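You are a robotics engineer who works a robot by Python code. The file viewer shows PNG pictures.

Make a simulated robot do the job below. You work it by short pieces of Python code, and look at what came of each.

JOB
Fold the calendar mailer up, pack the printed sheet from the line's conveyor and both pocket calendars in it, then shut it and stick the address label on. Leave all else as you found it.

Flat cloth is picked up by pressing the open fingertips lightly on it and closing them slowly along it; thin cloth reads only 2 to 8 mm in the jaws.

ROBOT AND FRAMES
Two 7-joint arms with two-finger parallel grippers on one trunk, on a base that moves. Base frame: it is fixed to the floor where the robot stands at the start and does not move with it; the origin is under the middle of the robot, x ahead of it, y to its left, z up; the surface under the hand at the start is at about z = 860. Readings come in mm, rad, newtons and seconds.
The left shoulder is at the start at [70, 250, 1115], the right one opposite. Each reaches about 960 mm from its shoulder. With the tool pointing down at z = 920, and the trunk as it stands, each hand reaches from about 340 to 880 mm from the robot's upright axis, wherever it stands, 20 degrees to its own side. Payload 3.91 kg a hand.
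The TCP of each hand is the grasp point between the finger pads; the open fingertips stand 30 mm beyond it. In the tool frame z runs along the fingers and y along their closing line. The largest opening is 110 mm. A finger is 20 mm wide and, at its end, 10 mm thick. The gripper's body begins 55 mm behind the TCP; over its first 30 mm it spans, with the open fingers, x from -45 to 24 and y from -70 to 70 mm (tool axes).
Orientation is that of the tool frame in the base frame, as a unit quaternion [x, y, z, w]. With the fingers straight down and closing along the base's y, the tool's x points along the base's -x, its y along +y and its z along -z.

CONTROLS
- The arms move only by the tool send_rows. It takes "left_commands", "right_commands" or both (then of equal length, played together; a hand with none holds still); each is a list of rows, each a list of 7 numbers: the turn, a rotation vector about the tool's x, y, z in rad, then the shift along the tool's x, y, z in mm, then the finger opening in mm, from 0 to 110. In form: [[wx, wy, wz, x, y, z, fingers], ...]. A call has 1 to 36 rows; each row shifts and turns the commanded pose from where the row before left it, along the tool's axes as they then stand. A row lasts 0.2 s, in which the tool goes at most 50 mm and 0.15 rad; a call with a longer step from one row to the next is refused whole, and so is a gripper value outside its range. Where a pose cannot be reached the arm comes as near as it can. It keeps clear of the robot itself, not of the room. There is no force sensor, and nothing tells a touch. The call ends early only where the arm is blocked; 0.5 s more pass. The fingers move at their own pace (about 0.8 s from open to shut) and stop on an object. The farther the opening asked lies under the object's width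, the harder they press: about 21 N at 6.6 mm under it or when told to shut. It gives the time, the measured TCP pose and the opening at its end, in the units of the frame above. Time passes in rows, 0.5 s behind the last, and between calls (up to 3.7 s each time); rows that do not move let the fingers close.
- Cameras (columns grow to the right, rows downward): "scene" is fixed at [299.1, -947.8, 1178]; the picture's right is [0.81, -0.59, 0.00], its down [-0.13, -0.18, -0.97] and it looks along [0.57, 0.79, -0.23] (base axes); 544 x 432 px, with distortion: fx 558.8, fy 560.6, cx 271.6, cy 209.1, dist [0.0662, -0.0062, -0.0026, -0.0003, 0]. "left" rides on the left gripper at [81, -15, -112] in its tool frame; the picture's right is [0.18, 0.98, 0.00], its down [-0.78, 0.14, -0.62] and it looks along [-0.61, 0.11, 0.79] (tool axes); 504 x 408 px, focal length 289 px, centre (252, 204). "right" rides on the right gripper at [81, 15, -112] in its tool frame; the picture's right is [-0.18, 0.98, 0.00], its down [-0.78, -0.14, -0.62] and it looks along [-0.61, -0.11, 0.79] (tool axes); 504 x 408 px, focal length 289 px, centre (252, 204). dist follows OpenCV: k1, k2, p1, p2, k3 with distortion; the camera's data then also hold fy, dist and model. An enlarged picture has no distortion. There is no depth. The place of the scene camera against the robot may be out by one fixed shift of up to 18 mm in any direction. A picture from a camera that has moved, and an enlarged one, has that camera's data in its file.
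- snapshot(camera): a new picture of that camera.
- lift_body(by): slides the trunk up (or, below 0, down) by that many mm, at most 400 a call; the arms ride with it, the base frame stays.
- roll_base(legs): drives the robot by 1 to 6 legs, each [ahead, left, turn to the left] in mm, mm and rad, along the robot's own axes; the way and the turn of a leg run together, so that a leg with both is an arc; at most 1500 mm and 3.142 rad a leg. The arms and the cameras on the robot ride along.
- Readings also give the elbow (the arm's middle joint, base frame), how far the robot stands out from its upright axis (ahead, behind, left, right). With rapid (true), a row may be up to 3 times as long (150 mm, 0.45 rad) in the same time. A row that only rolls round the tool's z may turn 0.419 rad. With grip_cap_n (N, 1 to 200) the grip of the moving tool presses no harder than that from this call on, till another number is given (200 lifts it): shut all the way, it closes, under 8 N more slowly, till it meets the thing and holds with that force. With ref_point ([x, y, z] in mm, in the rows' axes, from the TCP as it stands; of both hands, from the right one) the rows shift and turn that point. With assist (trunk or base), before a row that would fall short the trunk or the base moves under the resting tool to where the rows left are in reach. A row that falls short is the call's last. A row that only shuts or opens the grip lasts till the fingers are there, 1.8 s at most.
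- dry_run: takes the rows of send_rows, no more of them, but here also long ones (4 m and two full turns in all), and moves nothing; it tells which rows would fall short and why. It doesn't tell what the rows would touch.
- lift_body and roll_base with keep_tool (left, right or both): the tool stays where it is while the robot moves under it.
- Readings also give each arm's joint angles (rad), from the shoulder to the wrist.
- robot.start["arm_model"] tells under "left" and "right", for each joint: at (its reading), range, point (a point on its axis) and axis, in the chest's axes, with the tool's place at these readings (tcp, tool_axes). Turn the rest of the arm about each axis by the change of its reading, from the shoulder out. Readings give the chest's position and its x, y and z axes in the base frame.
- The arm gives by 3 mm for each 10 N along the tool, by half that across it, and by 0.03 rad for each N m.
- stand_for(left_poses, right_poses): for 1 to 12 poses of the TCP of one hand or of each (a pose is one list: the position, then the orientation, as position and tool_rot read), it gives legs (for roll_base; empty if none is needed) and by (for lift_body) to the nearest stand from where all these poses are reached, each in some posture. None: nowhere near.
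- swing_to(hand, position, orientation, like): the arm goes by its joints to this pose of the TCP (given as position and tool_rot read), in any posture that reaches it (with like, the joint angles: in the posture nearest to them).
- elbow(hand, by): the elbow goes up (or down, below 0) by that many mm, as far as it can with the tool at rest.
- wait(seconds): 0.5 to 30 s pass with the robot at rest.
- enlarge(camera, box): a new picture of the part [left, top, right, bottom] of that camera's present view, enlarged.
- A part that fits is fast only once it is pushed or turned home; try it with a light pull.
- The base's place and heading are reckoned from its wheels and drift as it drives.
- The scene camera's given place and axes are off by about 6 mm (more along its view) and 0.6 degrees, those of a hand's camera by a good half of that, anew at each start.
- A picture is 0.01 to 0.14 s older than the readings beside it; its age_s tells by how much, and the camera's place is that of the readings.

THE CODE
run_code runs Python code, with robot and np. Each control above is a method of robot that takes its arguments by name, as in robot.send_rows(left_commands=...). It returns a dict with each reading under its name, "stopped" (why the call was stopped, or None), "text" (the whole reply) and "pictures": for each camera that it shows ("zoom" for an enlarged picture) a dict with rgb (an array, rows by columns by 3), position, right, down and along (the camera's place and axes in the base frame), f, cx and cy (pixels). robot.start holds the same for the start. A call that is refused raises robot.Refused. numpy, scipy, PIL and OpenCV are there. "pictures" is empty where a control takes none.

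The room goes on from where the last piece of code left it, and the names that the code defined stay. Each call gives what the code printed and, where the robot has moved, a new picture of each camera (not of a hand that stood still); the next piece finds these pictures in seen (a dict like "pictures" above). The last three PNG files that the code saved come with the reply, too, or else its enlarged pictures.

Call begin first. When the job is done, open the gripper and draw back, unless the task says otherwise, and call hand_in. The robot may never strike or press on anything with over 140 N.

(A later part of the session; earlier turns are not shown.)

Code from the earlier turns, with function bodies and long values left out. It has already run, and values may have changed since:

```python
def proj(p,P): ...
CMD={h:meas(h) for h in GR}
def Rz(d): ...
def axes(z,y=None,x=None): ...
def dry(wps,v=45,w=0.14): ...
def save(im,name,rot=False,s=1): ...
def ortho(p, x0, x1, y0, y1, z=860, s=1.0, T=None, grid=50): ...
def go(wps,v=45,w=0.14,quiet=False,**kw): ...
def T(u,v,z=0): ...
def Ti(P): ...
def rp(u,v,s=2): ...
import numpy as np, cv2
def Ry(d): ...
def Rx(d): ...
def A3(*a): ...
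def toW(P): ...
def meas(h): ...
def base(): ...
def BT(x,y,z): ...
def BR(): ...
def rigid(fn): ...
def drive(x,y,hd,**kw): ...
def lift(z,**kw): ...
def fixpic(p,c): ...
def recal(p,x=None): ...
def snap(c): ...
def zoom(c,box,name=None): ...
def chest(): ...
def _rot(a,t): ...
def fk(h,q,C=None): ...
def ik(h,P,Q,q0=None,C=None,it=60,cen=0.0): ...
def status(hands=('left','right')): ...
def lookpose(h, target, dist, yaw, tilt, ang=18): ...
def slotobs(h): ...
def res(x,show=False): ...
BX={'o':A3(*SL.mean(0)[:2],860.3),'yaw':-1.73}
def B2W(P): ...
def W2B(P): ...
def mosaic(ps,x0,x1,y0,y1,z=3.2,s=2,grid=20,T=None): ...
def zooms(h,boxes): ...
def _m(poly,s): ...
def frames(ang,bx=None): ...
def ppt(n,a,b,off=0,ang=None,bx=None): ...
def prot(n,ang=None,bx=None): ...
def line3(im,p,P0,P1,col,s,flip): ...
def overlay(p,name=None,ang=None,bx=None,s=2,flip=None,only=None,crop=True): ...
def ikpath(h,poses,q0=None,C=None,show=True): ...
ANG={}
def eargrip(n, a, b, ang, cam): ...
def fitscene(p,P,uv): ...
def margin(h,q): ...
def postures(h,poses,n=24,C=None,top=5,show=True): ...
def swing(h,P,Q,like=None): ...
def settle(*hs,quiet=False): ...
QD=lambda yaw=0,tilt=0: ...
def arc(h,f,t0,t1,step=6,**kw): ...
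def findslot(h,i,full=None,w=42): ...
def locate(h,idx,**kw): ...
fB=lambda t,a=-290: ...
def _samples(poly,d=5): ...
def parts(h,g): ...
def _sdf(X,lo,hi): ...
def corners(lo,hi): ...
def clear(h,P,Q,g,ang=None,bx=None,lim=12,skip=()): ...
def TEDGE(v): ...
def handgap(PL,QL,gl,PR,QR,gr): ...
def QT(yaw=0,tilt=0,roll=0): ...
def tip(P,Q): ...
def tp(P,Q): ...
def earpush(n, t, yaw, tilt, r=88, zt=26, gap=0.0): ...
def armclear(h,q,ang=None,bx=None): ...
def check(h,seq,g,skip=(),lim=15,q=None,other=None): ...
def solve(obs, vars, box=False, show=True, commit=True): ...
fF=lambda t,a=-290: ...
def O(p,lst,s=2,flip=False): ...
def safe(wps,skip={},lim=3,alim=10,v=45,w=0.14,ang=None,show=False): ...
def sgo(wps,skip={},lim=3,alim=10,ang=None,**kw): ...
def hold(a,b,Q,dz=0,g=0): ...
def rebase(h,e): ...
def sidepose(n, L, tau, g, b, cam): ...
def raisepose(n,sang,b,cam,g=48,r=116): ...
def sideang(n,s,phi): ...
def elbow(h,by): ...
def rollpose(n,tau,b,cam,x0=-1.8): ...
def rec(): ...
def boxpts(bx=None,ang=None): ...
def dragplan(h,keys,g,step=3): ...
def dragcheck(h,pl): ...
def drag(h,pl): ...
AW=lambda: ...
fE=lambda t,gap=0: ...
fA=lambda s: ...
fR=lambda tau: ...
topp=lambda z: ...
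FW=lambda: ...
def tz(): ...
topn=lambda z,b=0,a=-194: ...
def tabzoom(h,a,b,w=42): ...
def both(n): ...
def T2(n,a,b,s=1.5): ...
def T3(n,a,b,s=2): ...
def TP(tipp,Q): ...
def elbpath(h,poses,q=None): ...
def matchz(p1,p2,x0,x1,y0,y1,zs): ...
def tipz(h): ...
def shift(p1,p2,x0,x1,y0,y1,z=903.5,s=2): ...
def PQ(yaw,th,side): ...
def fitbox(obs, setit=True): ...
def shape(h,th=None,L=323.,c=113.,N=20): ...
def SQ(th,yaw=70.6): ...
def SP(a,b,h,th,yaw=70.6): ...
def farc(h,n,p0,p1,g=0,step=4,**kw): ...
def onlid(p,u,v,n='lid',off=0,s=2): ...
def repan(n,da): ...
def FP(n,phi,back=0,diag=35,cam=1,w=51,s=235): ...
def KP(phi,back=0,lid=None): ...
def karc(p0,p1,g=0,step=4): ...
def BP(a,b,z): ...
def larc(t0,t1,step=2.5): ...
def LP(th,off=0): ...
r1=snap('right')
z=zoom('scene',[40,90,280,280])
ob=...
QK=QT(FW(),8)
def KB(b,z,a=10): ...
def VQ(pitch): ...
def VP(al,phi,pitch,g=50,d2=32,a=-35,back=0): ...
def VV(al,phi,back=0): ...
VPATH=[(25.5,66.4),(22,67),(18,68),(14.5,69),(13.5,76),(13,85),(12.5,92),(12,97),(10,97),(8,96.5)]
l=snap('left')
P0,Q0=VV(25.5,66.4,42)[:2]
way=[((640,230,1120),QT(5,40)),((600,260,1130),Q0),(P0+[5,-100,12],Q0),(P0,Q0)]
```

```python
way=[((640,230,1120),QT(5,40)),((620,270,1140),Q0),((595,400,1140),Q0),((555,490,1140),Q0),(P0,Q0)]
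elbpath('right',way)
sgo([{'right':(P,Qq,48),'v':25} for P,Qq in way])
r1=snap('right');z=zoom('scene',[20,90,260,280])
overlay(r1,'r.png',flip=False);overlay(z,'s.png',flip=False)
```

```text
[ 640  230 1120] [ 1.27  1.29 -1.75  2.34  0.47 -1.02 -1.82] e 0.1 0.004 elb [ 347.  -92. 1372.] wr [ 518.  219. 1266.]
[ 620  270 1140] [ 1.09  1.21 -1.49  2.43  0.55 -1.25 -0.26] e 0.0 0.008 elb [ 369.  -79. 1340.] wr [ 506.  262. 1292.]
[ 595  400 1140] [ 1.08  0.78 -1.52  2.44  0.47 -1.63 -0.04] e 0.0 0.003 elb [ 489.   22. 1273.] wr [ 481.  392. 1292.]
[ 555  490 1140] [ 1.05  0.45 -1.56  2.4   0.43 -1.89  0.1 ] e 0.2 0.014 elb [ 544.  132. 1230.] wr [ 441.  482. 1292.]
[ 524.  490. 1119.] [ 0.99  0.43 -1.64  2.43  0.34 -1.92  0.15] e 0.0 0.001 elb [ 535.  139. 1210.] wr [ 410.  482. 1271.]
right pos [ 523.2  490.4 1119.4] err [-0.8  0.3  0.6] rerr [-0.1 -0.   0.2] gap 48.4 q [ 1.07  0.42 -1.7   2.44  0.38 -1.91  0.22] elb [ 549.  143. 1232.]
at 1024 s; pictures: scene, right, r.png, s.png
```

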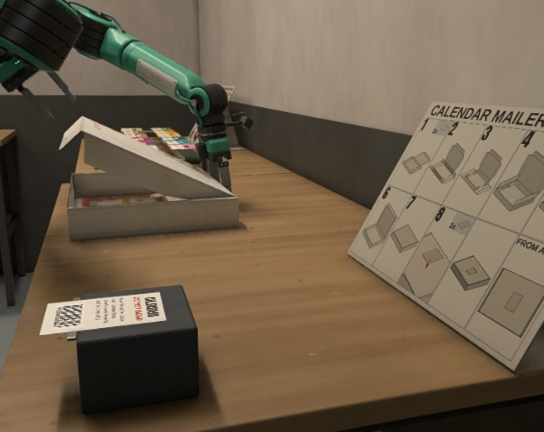

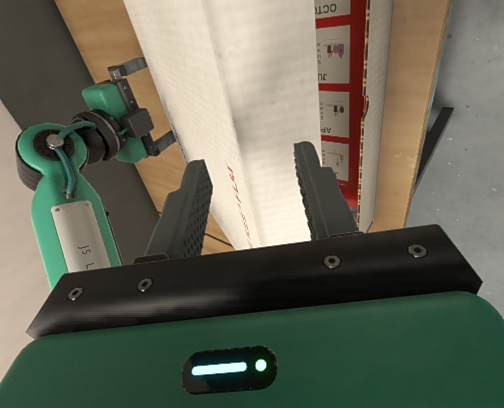

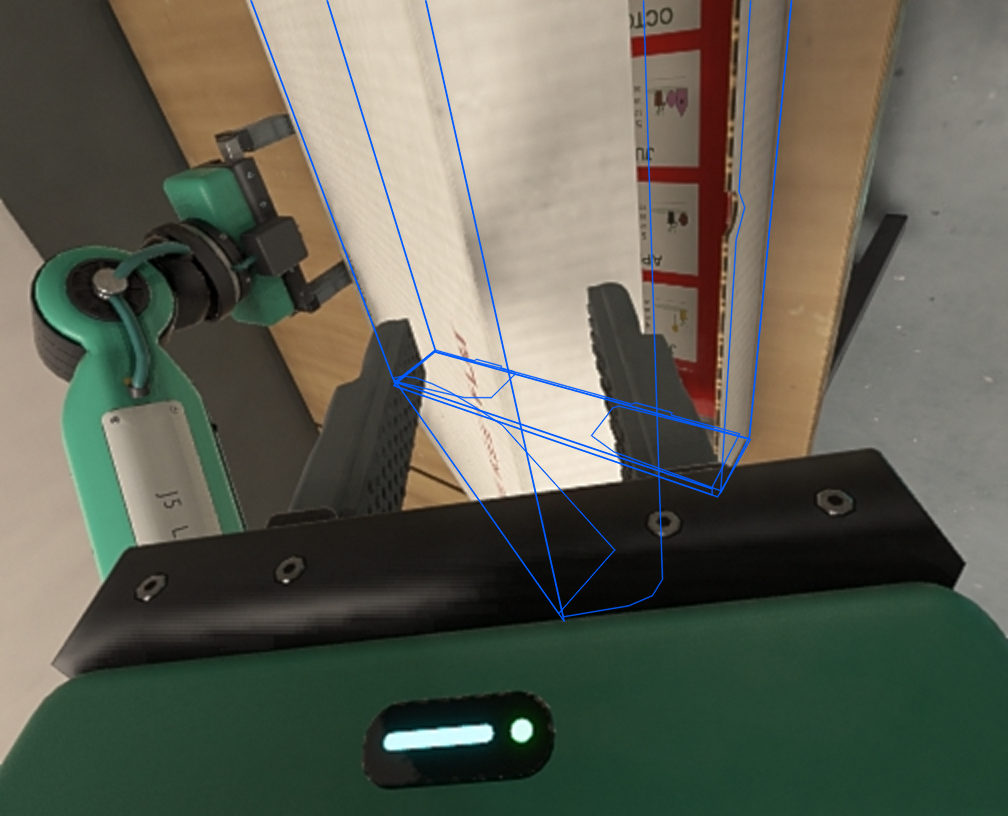

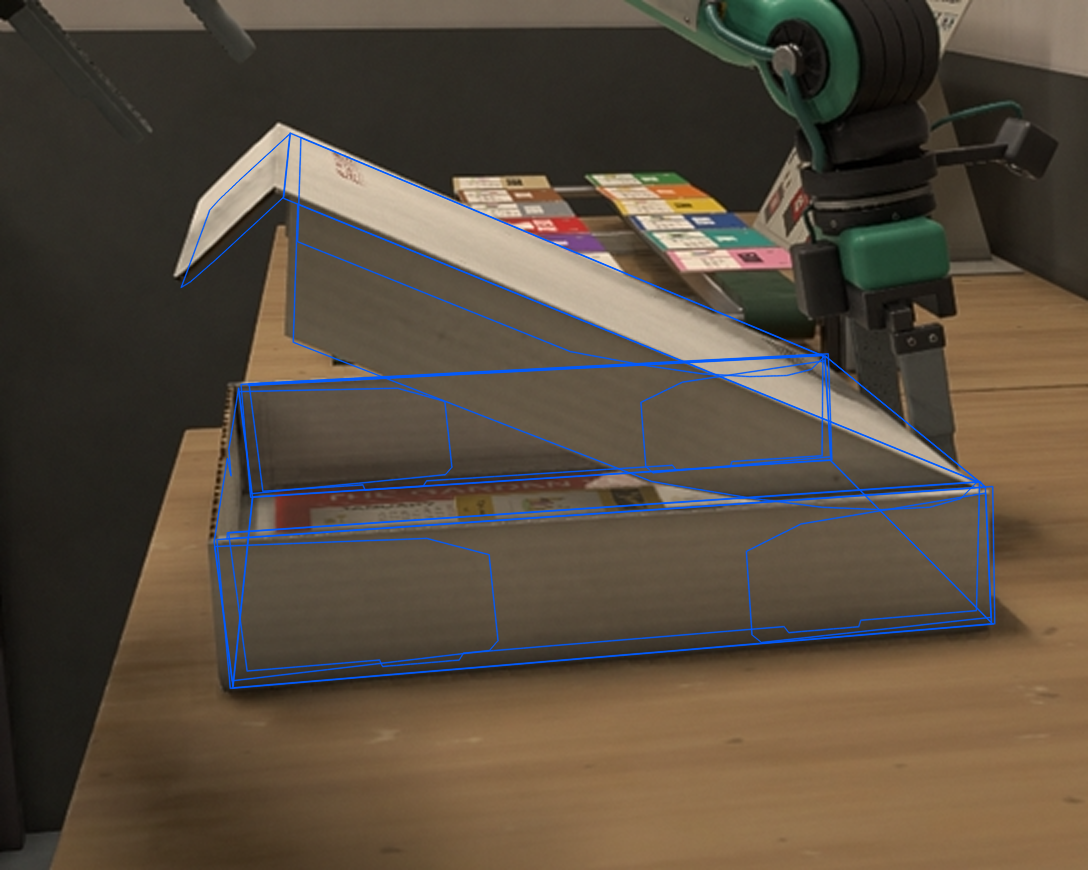

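```python
zr=zoom('right',[280,40,440,170]);save(zr,'z1.png',s=2);overlay(zr,'z2.png',flip=False)
zs2=zoom('scene',[50,100,130,164]);save(zs2,'z3.png',s=2)
print(np.round(W2B(r1['position']),1))
```

```text
[-118.8  260.3  342.3]
at 1024 s; pictures: z1.png, z2.png, z3.png
```

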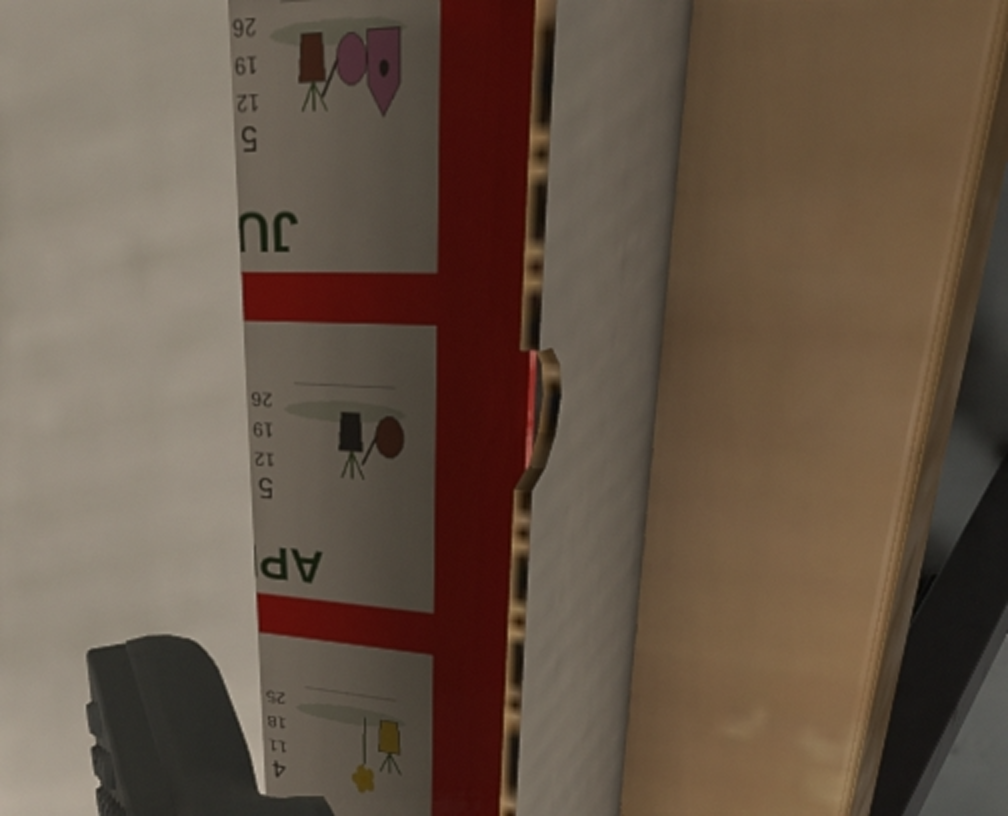

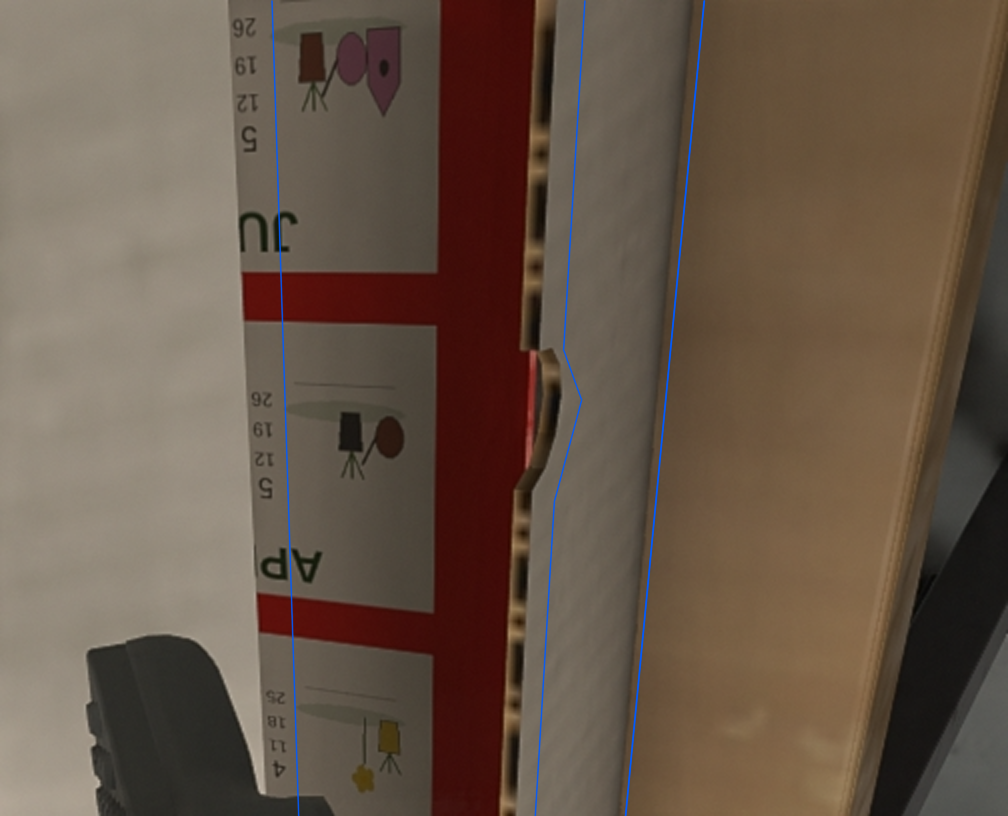

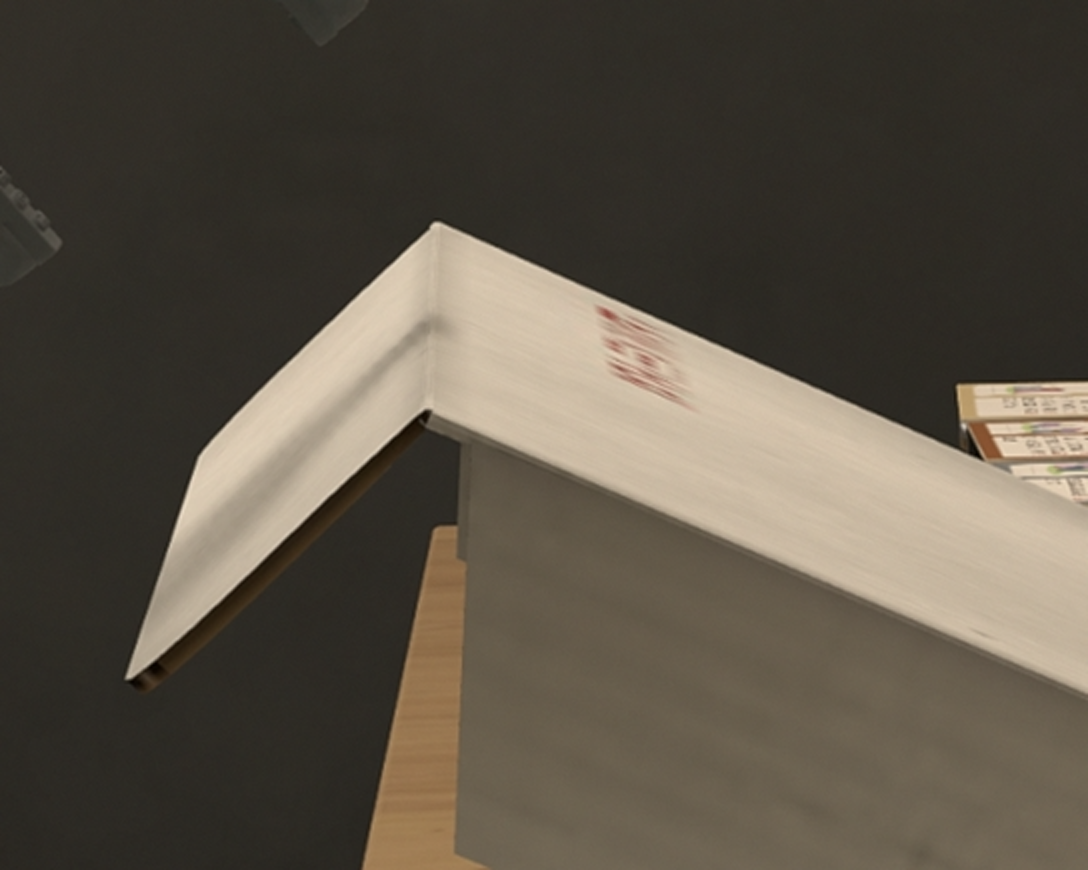

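```python
P,Qq=meas('right')
for sx in (10,-10):
    for sy in (24.2,-24.2,34.2):
        X=P+Qq.apply([sx,sy,30]);print(sx,sy,np.round(2*np.array(proj(zr,X)).ravel()[:2]),np.round(2*np.array(proj(r1,X)).ravel()[:2]), np.round(2*np.array(proj(z,X)).ravel()[:2]))
zf=zoom('right',[170,110,350,256]);save(zf,'z1.png',s=2)
for sx in (10,-10):
    for sy in (24.2,-24.2):
        X=P+Qq.apply([sx,sy,30]);print(sx,sy,np.round(2*np.array(proj(zf,X)).ravel()[:2]))
```

```text
10 24.2 [ 75. 641.] [583. 284.] [169. 138.]
10 -24.2 [-457.  734.] [414. 314.] [253.  71.]
10 34.2 [189. 621.] [620. 278.] [151. 152.]
-10 24.2 [ 97. 832.] [590. 345.] [171. 135.]
-10 -24.2 [-399.  913.] [432. 371.] [254.  69.]
-10 34.2 [204. 815.] [624. 340.] [154. 148.]
10 24.2 [681. 180.]
10 -24.2 [207. 262.]
-10 24.2 [701. 350.]
-10 -24.2 [259. 422.]
at 1024 s; pictures: z1.png
```

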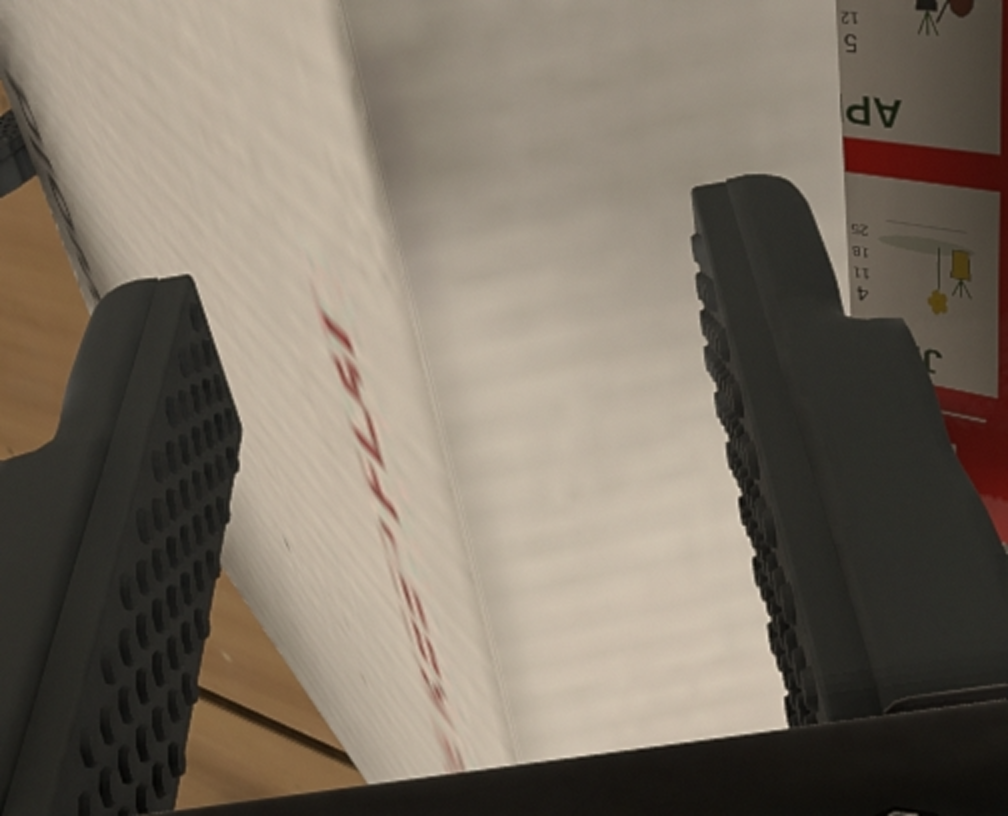

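```python
BX['o']=B2W(np.array([0,-4.,0]));BX['o'][2]=860.3;ANG['front']=89.2;ANG['lid']=62.6
def vgo(path,v=4):
    go([{'right':(*VV(*p)[:2],48),'v':v} for p in path])
    ANG['lid']=180-ANG['back']-path[-1][0];ANG['tuck']=path[-1][1]
def vshots(n):
    r=snap('right');z=zoom('scene',[30,140,150,236])
    overlay(r,n+'r.png',flip=False);save(z,n+'s.png',s=2);return r,z
vgo([(26,66.4,8)],10)
vgo([(26,66.4),(22,67),(18,68),(14.5,69)])
ra,za=vshots('a')
```

```text
right pos [ 547.9  490.2 1095.9] err [-1.6 -1.7  1.5] rerr [-0.2  0.   0.4] gap 48.4 q [ 1.07  0.45 -1.7   2.38  0.37 -1.82  0.18] elb [ 545.  131. 1227.]
right pos [ 536.5  490.4 1021.8] err [-0.5 -0.6 -0.1] rerr [-0.2  0.   0.4] gap 48.8 q [ 0.97  0.46 -1.83  2.28  0.19 -1.71  0.22] elb [ 521.  130. 1195.]
at 1030 s; pictures: scene, right, ar.png, as.png
```

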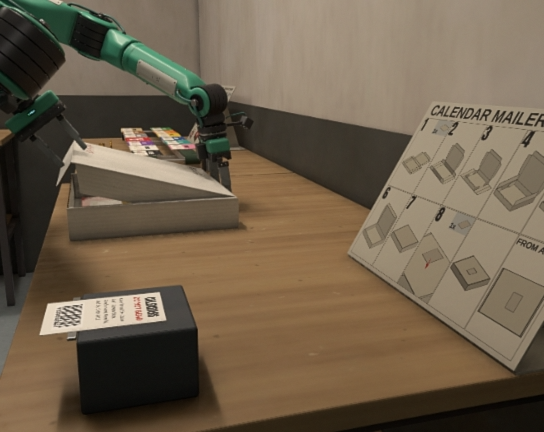

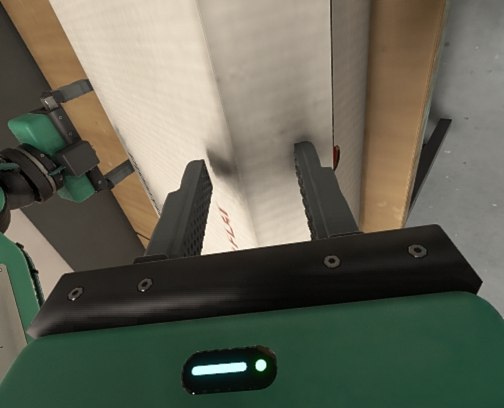

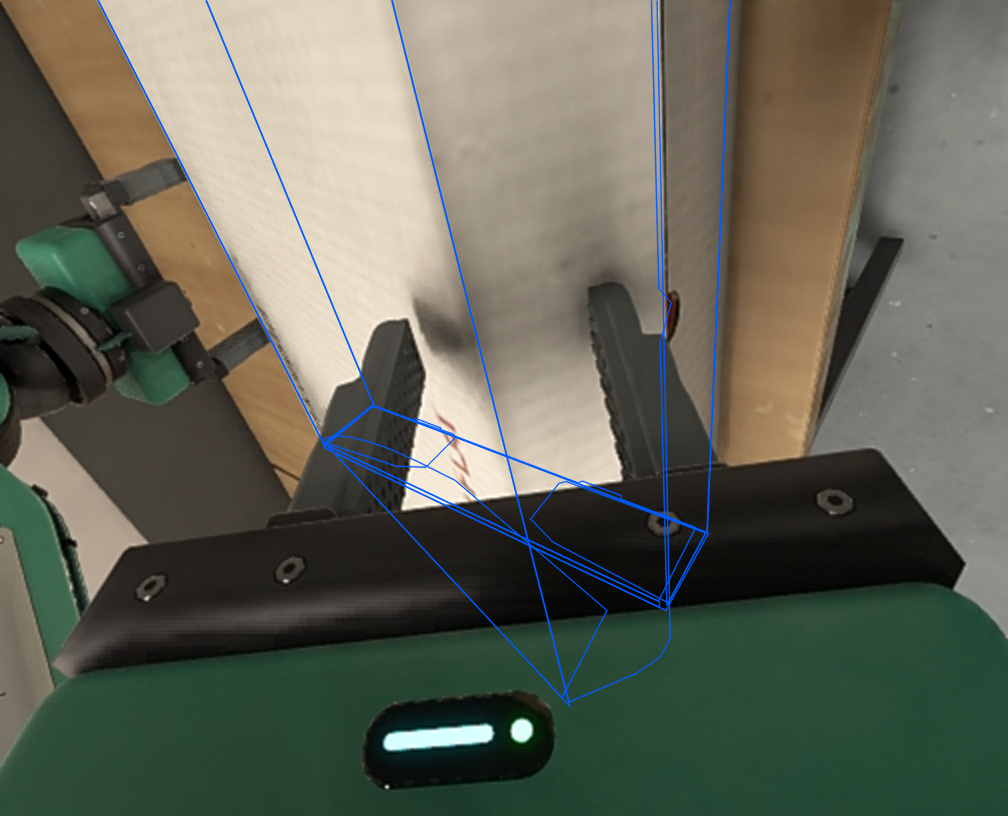

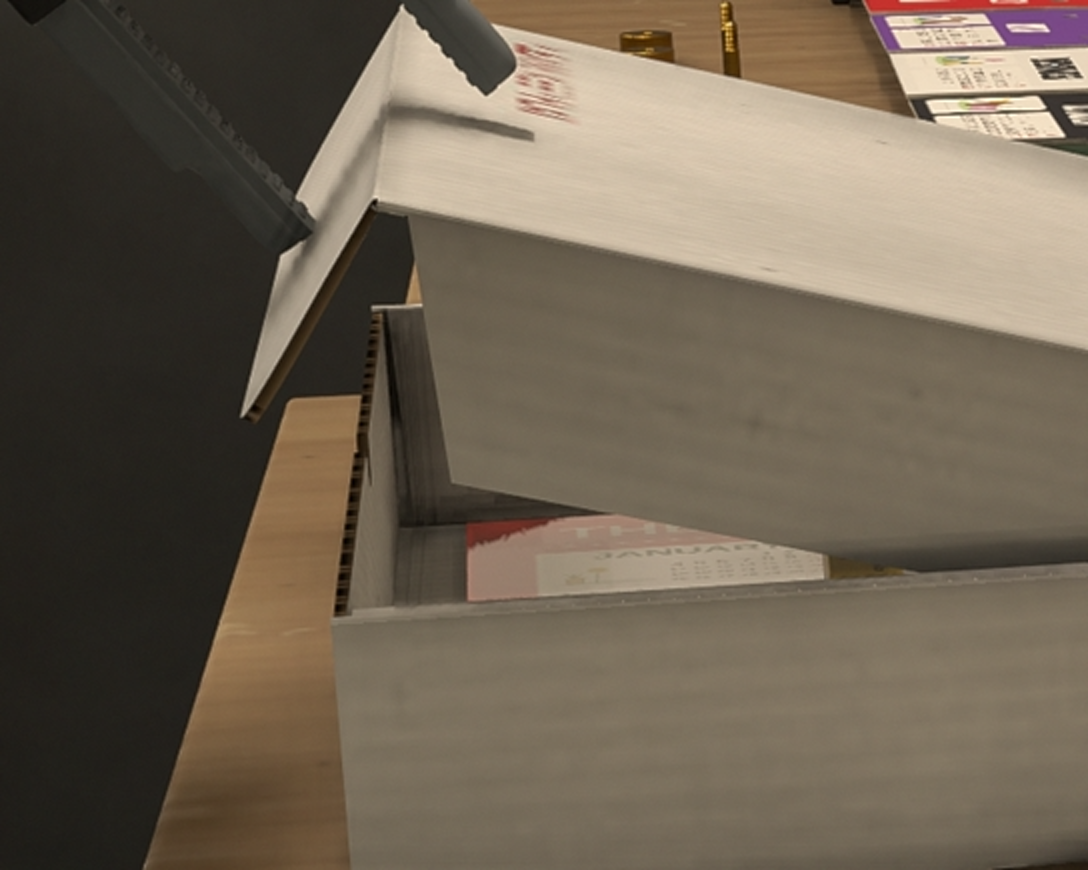

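```python
vgo([(13.8,76),(13.2,85),(12.7,92),(12.2,100)],3)
ra,za=vshots('a')
```

```text
right pos [ 548.1  489.4 1004. ] err [-1.9 -2.5  1.2] rerr [-0.2  0.6  0.3] gap 49.2 q [ 0.96  0.47 -1.83  2.22  0.19 -1.65  0.2 ] elb [ 520.  124. 1194.]
at 1032 s; pictures: scene, right, ar.png, as.png
```

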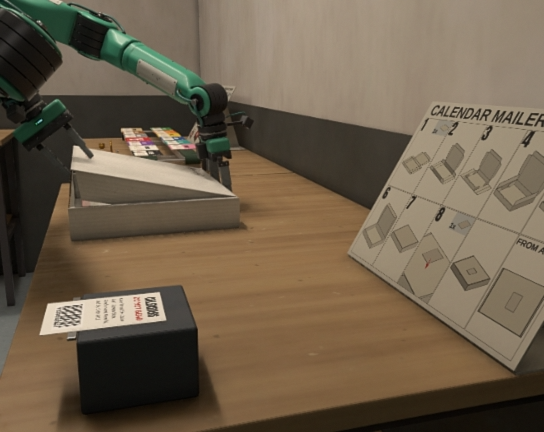

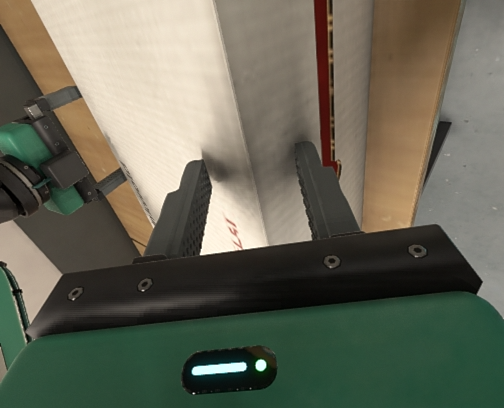

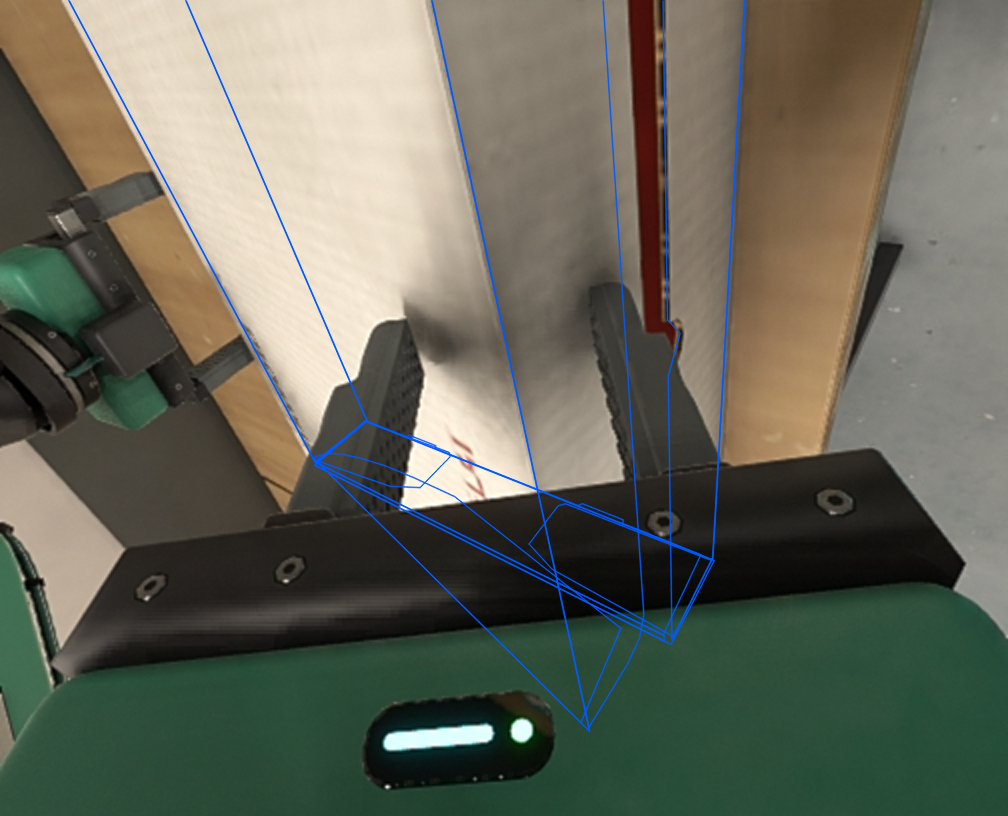

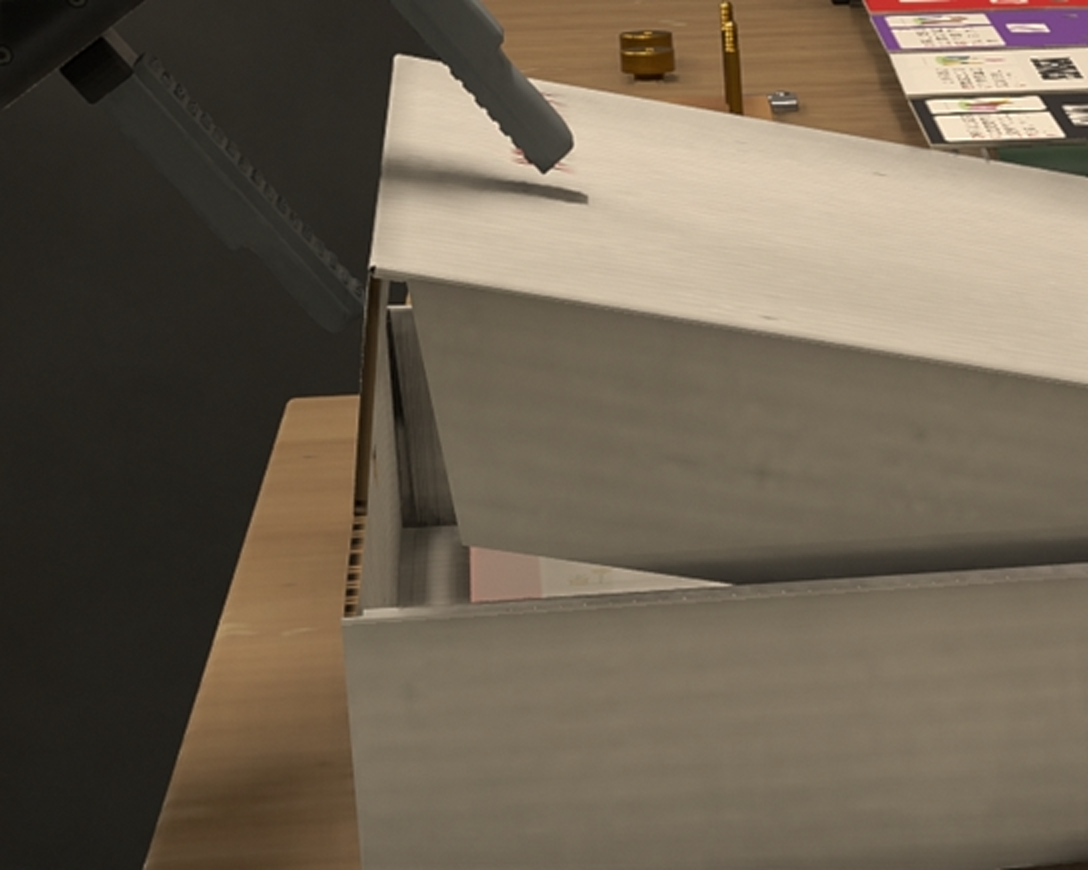

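```python
BX['o']=B2W(np.array([0,-2.,0]));BX['o'][2]=860.3
DB=B2W(np.array([0,-2.5,0]))-B2W(np.zeros(3))
def vgo(path,v=4):
    go([{'right':(VV(*p)[0]+DB,VV(*p)[1],48),'v':v} for p in path])
    ANG['lid']=180-ANG['back']-path[-1][0];ANG['tuck']=path[-1][1]
vgo([(12,100),(11,100)],2)
ra,za=vshots('a')
```

```text
right pos [550.3 490.5 996.4] err [-3.4 -1.6  0.3] rerr [-0.2  0.6  0.3] gap 49.2 q [ 0.96  0.47 -1.84  2.2   0.19 -1.63  0.21] elb [ 521.  125. 1194.]
at 1034 s; pictures: scene, right, ar.png, as.png
```

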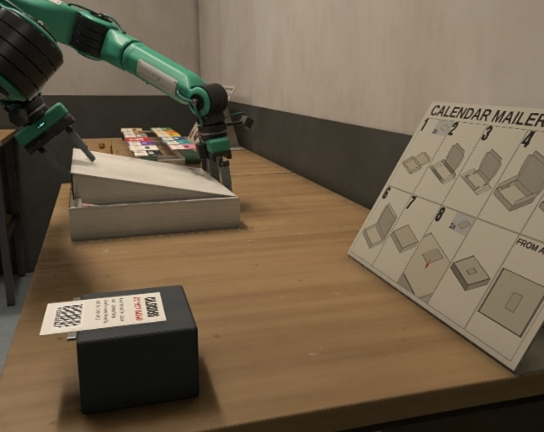

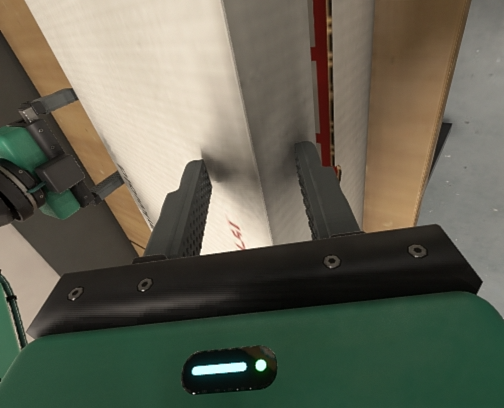

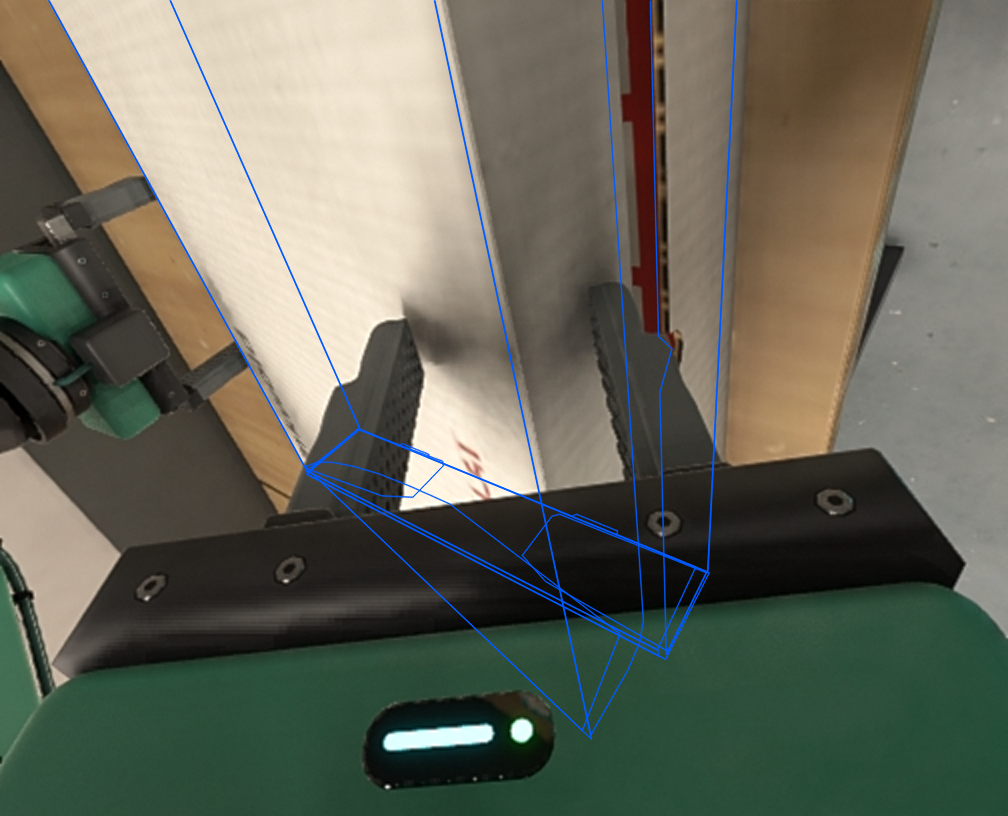

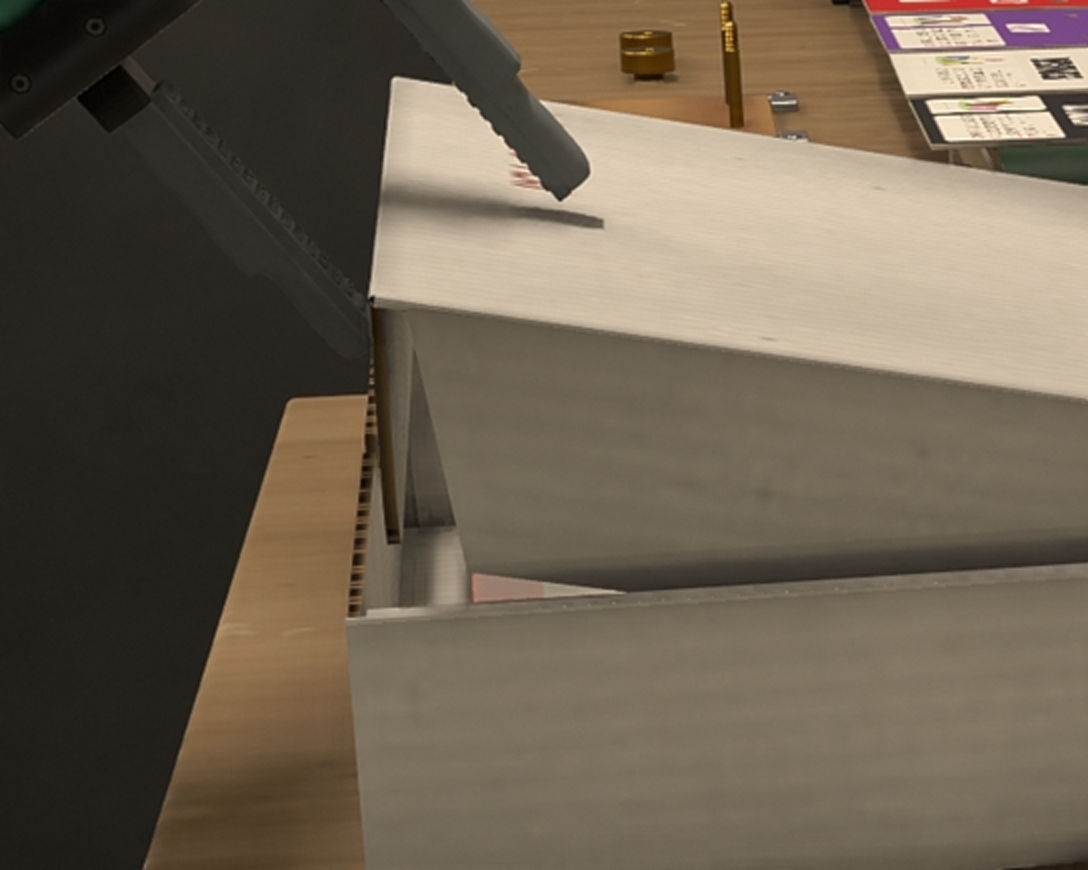

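```python
vgo([(9.5,99.5),(7.6,98.5)],2)
za=zoom('scene',[30,140,150,236]);save(za,'a.png',s=2)
P,Qq=CMD['right'];fw=B2W(np.array([0,1.,0]))-B2W(np.zeros(3))
go([{'right':(P+fw*12,Qq,48),'v':2}])
rb,zb=vshots('b')
```

```text
right pos [549.  488.7 977. ] err [-2.7 -3.3 -0.1] rerr [-0.2  0.6  0.3] gap 49.6 q [ 0.94  0.47 -1.86  2.17  0.15 -1.6   0.22] elb [ 516.  127. 1184.]
right pos [538.3 488.9 977.7] err [-1.4 -2.3  0.6] rerr [-0.2  0.2  0.2] gap 48.5 q [ 0.92  0.46 -1.87  2.18  0.12 -1.63  0.23] elb [ 512.  127. 1178.]
at 1040 s; pictures: scene, right, a.png, br.png, bs.png
```

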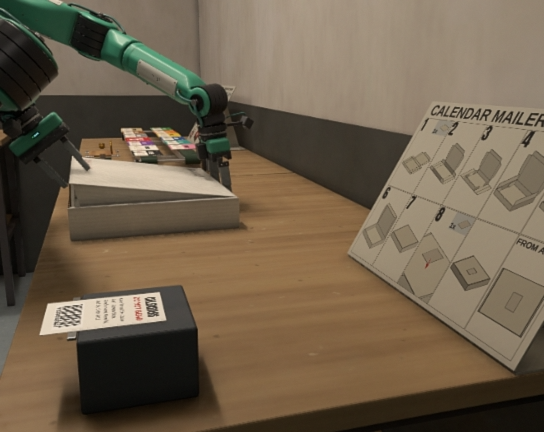

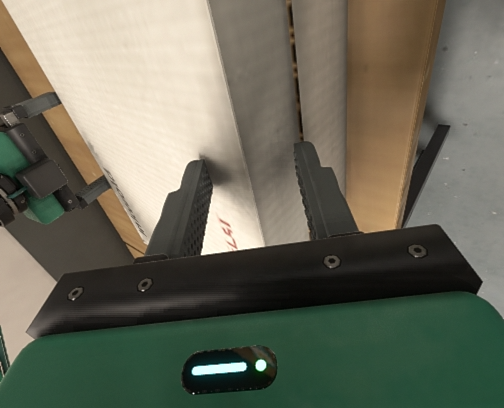

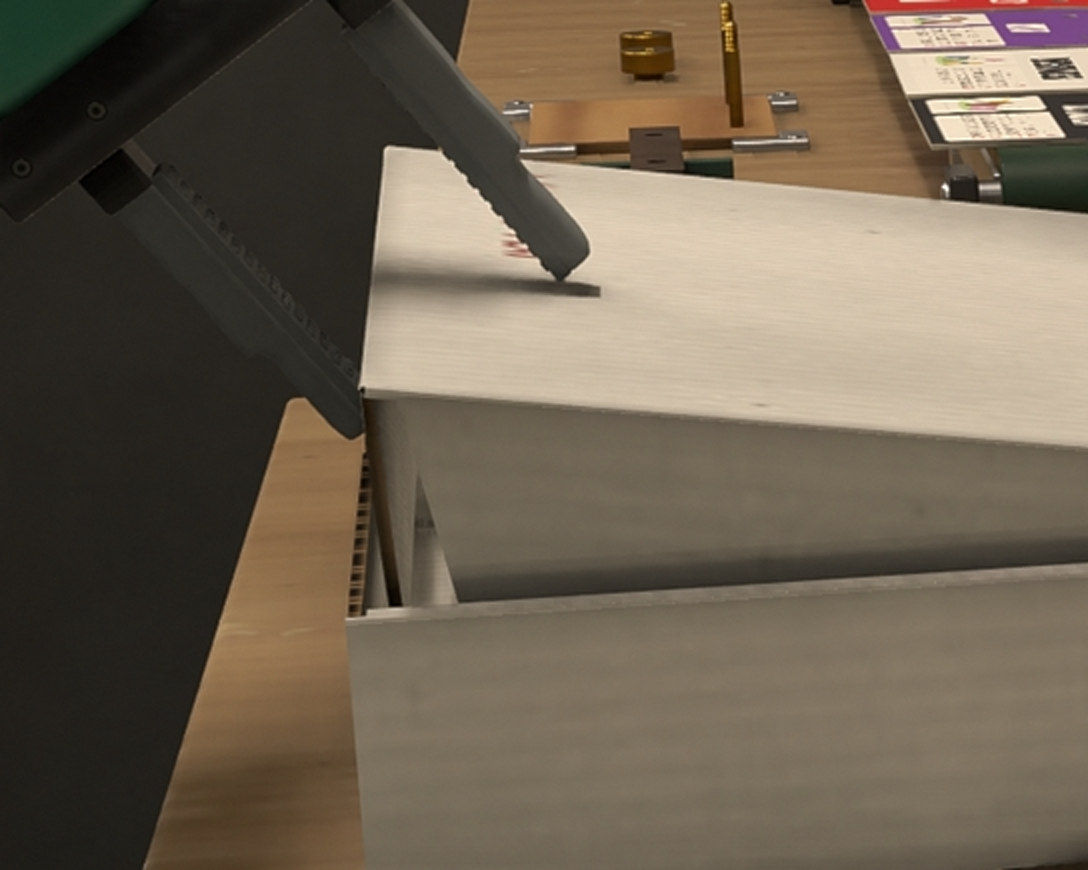

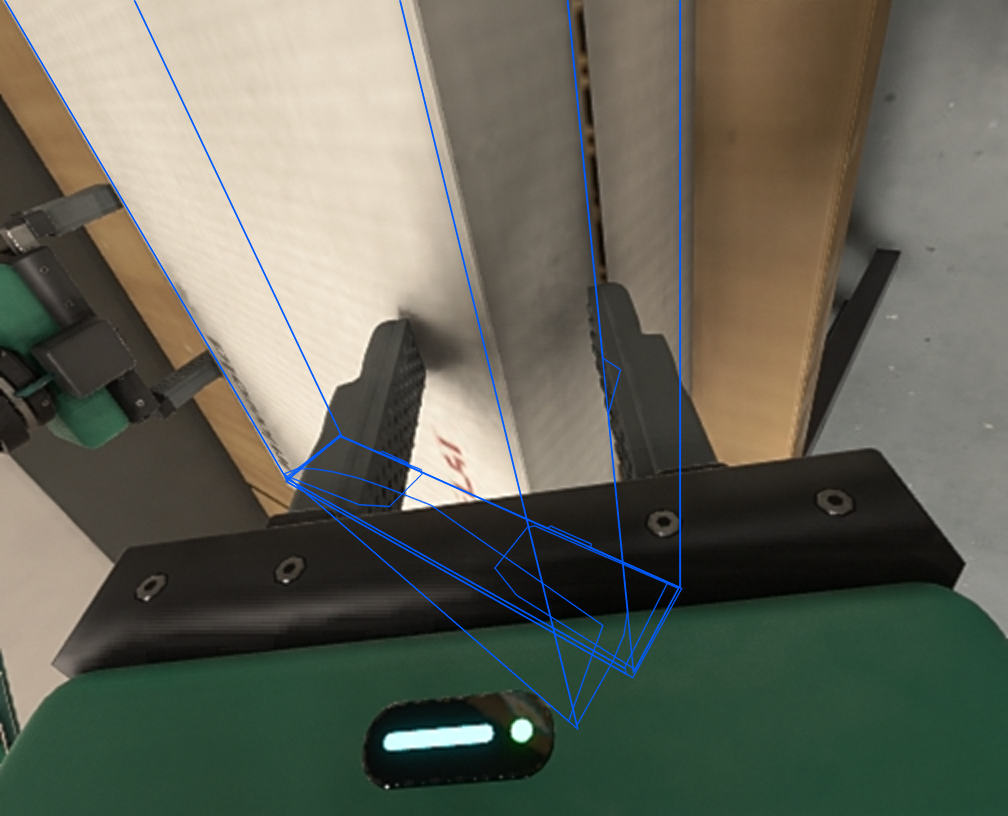

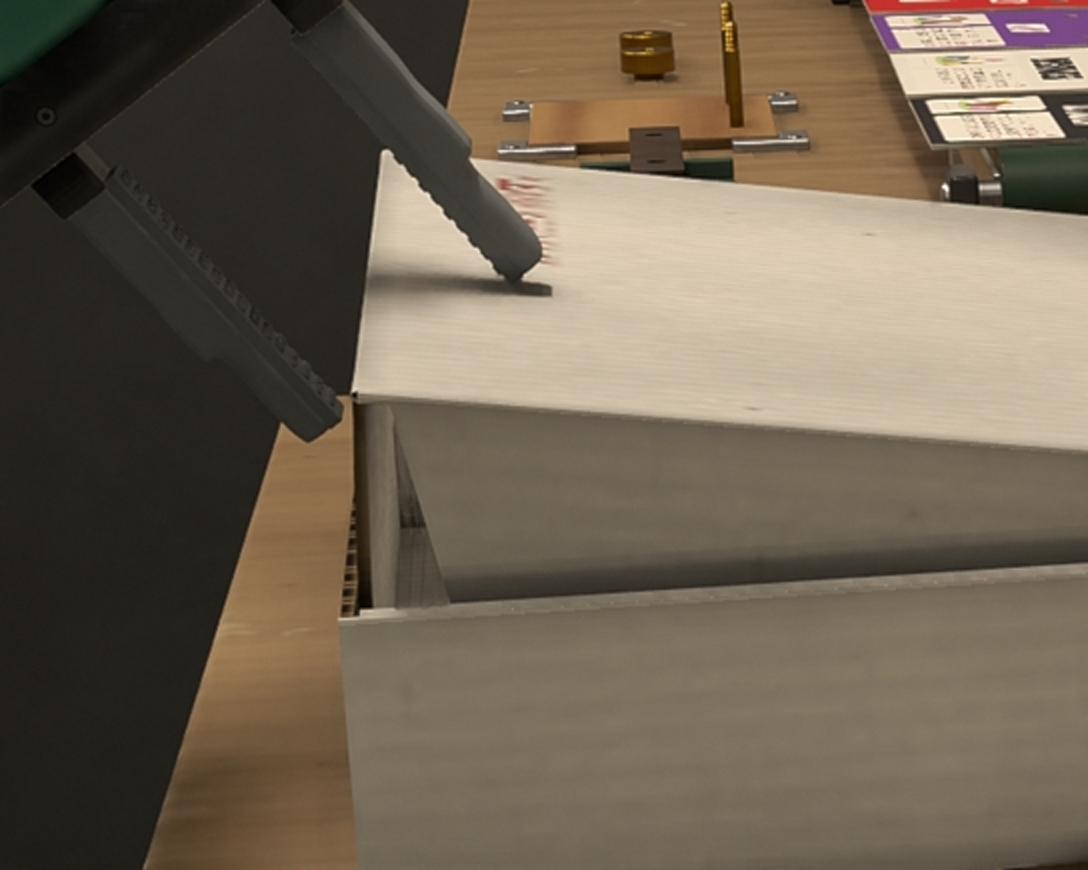

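```python
P,Qq=CMD['right']
go([{'right':(P+fw*2.5+[0,0,-28],Qq,48),'v':3}])
za=zoom('scene',[30,150,150,246]);save(za,'a.png',s=2)
go([{'right':(P+fw*3+[0,0,-41.5],Qq,48),'v':2}])
ANG['lid']=88.5;ANG['tuck']=88
rb,zb=vshots('b')
```

```text
right pos [536.3 488.6 947.4] err [-0.9 -2.4 -1.7] rerr [-0.2  0.   0.3] gap 48.9 q [ 0.9   0.46 -1.91  2.13  0.08 -1.58  0.25] elb [ 504.  129. 1171.]
right pos [537.  488.6 935.3] err [ 0.3 -2.4 -0.3] rerr [-0.2  0.   0.3] gap 48.9 q [ 0.88  0.46 -1.92  2.1   0.06 -1.56  0.26] elb [ 504.  129. 1167.]
at 1044 s; pictures: scene, right, a.png, br.png, bs.png
```

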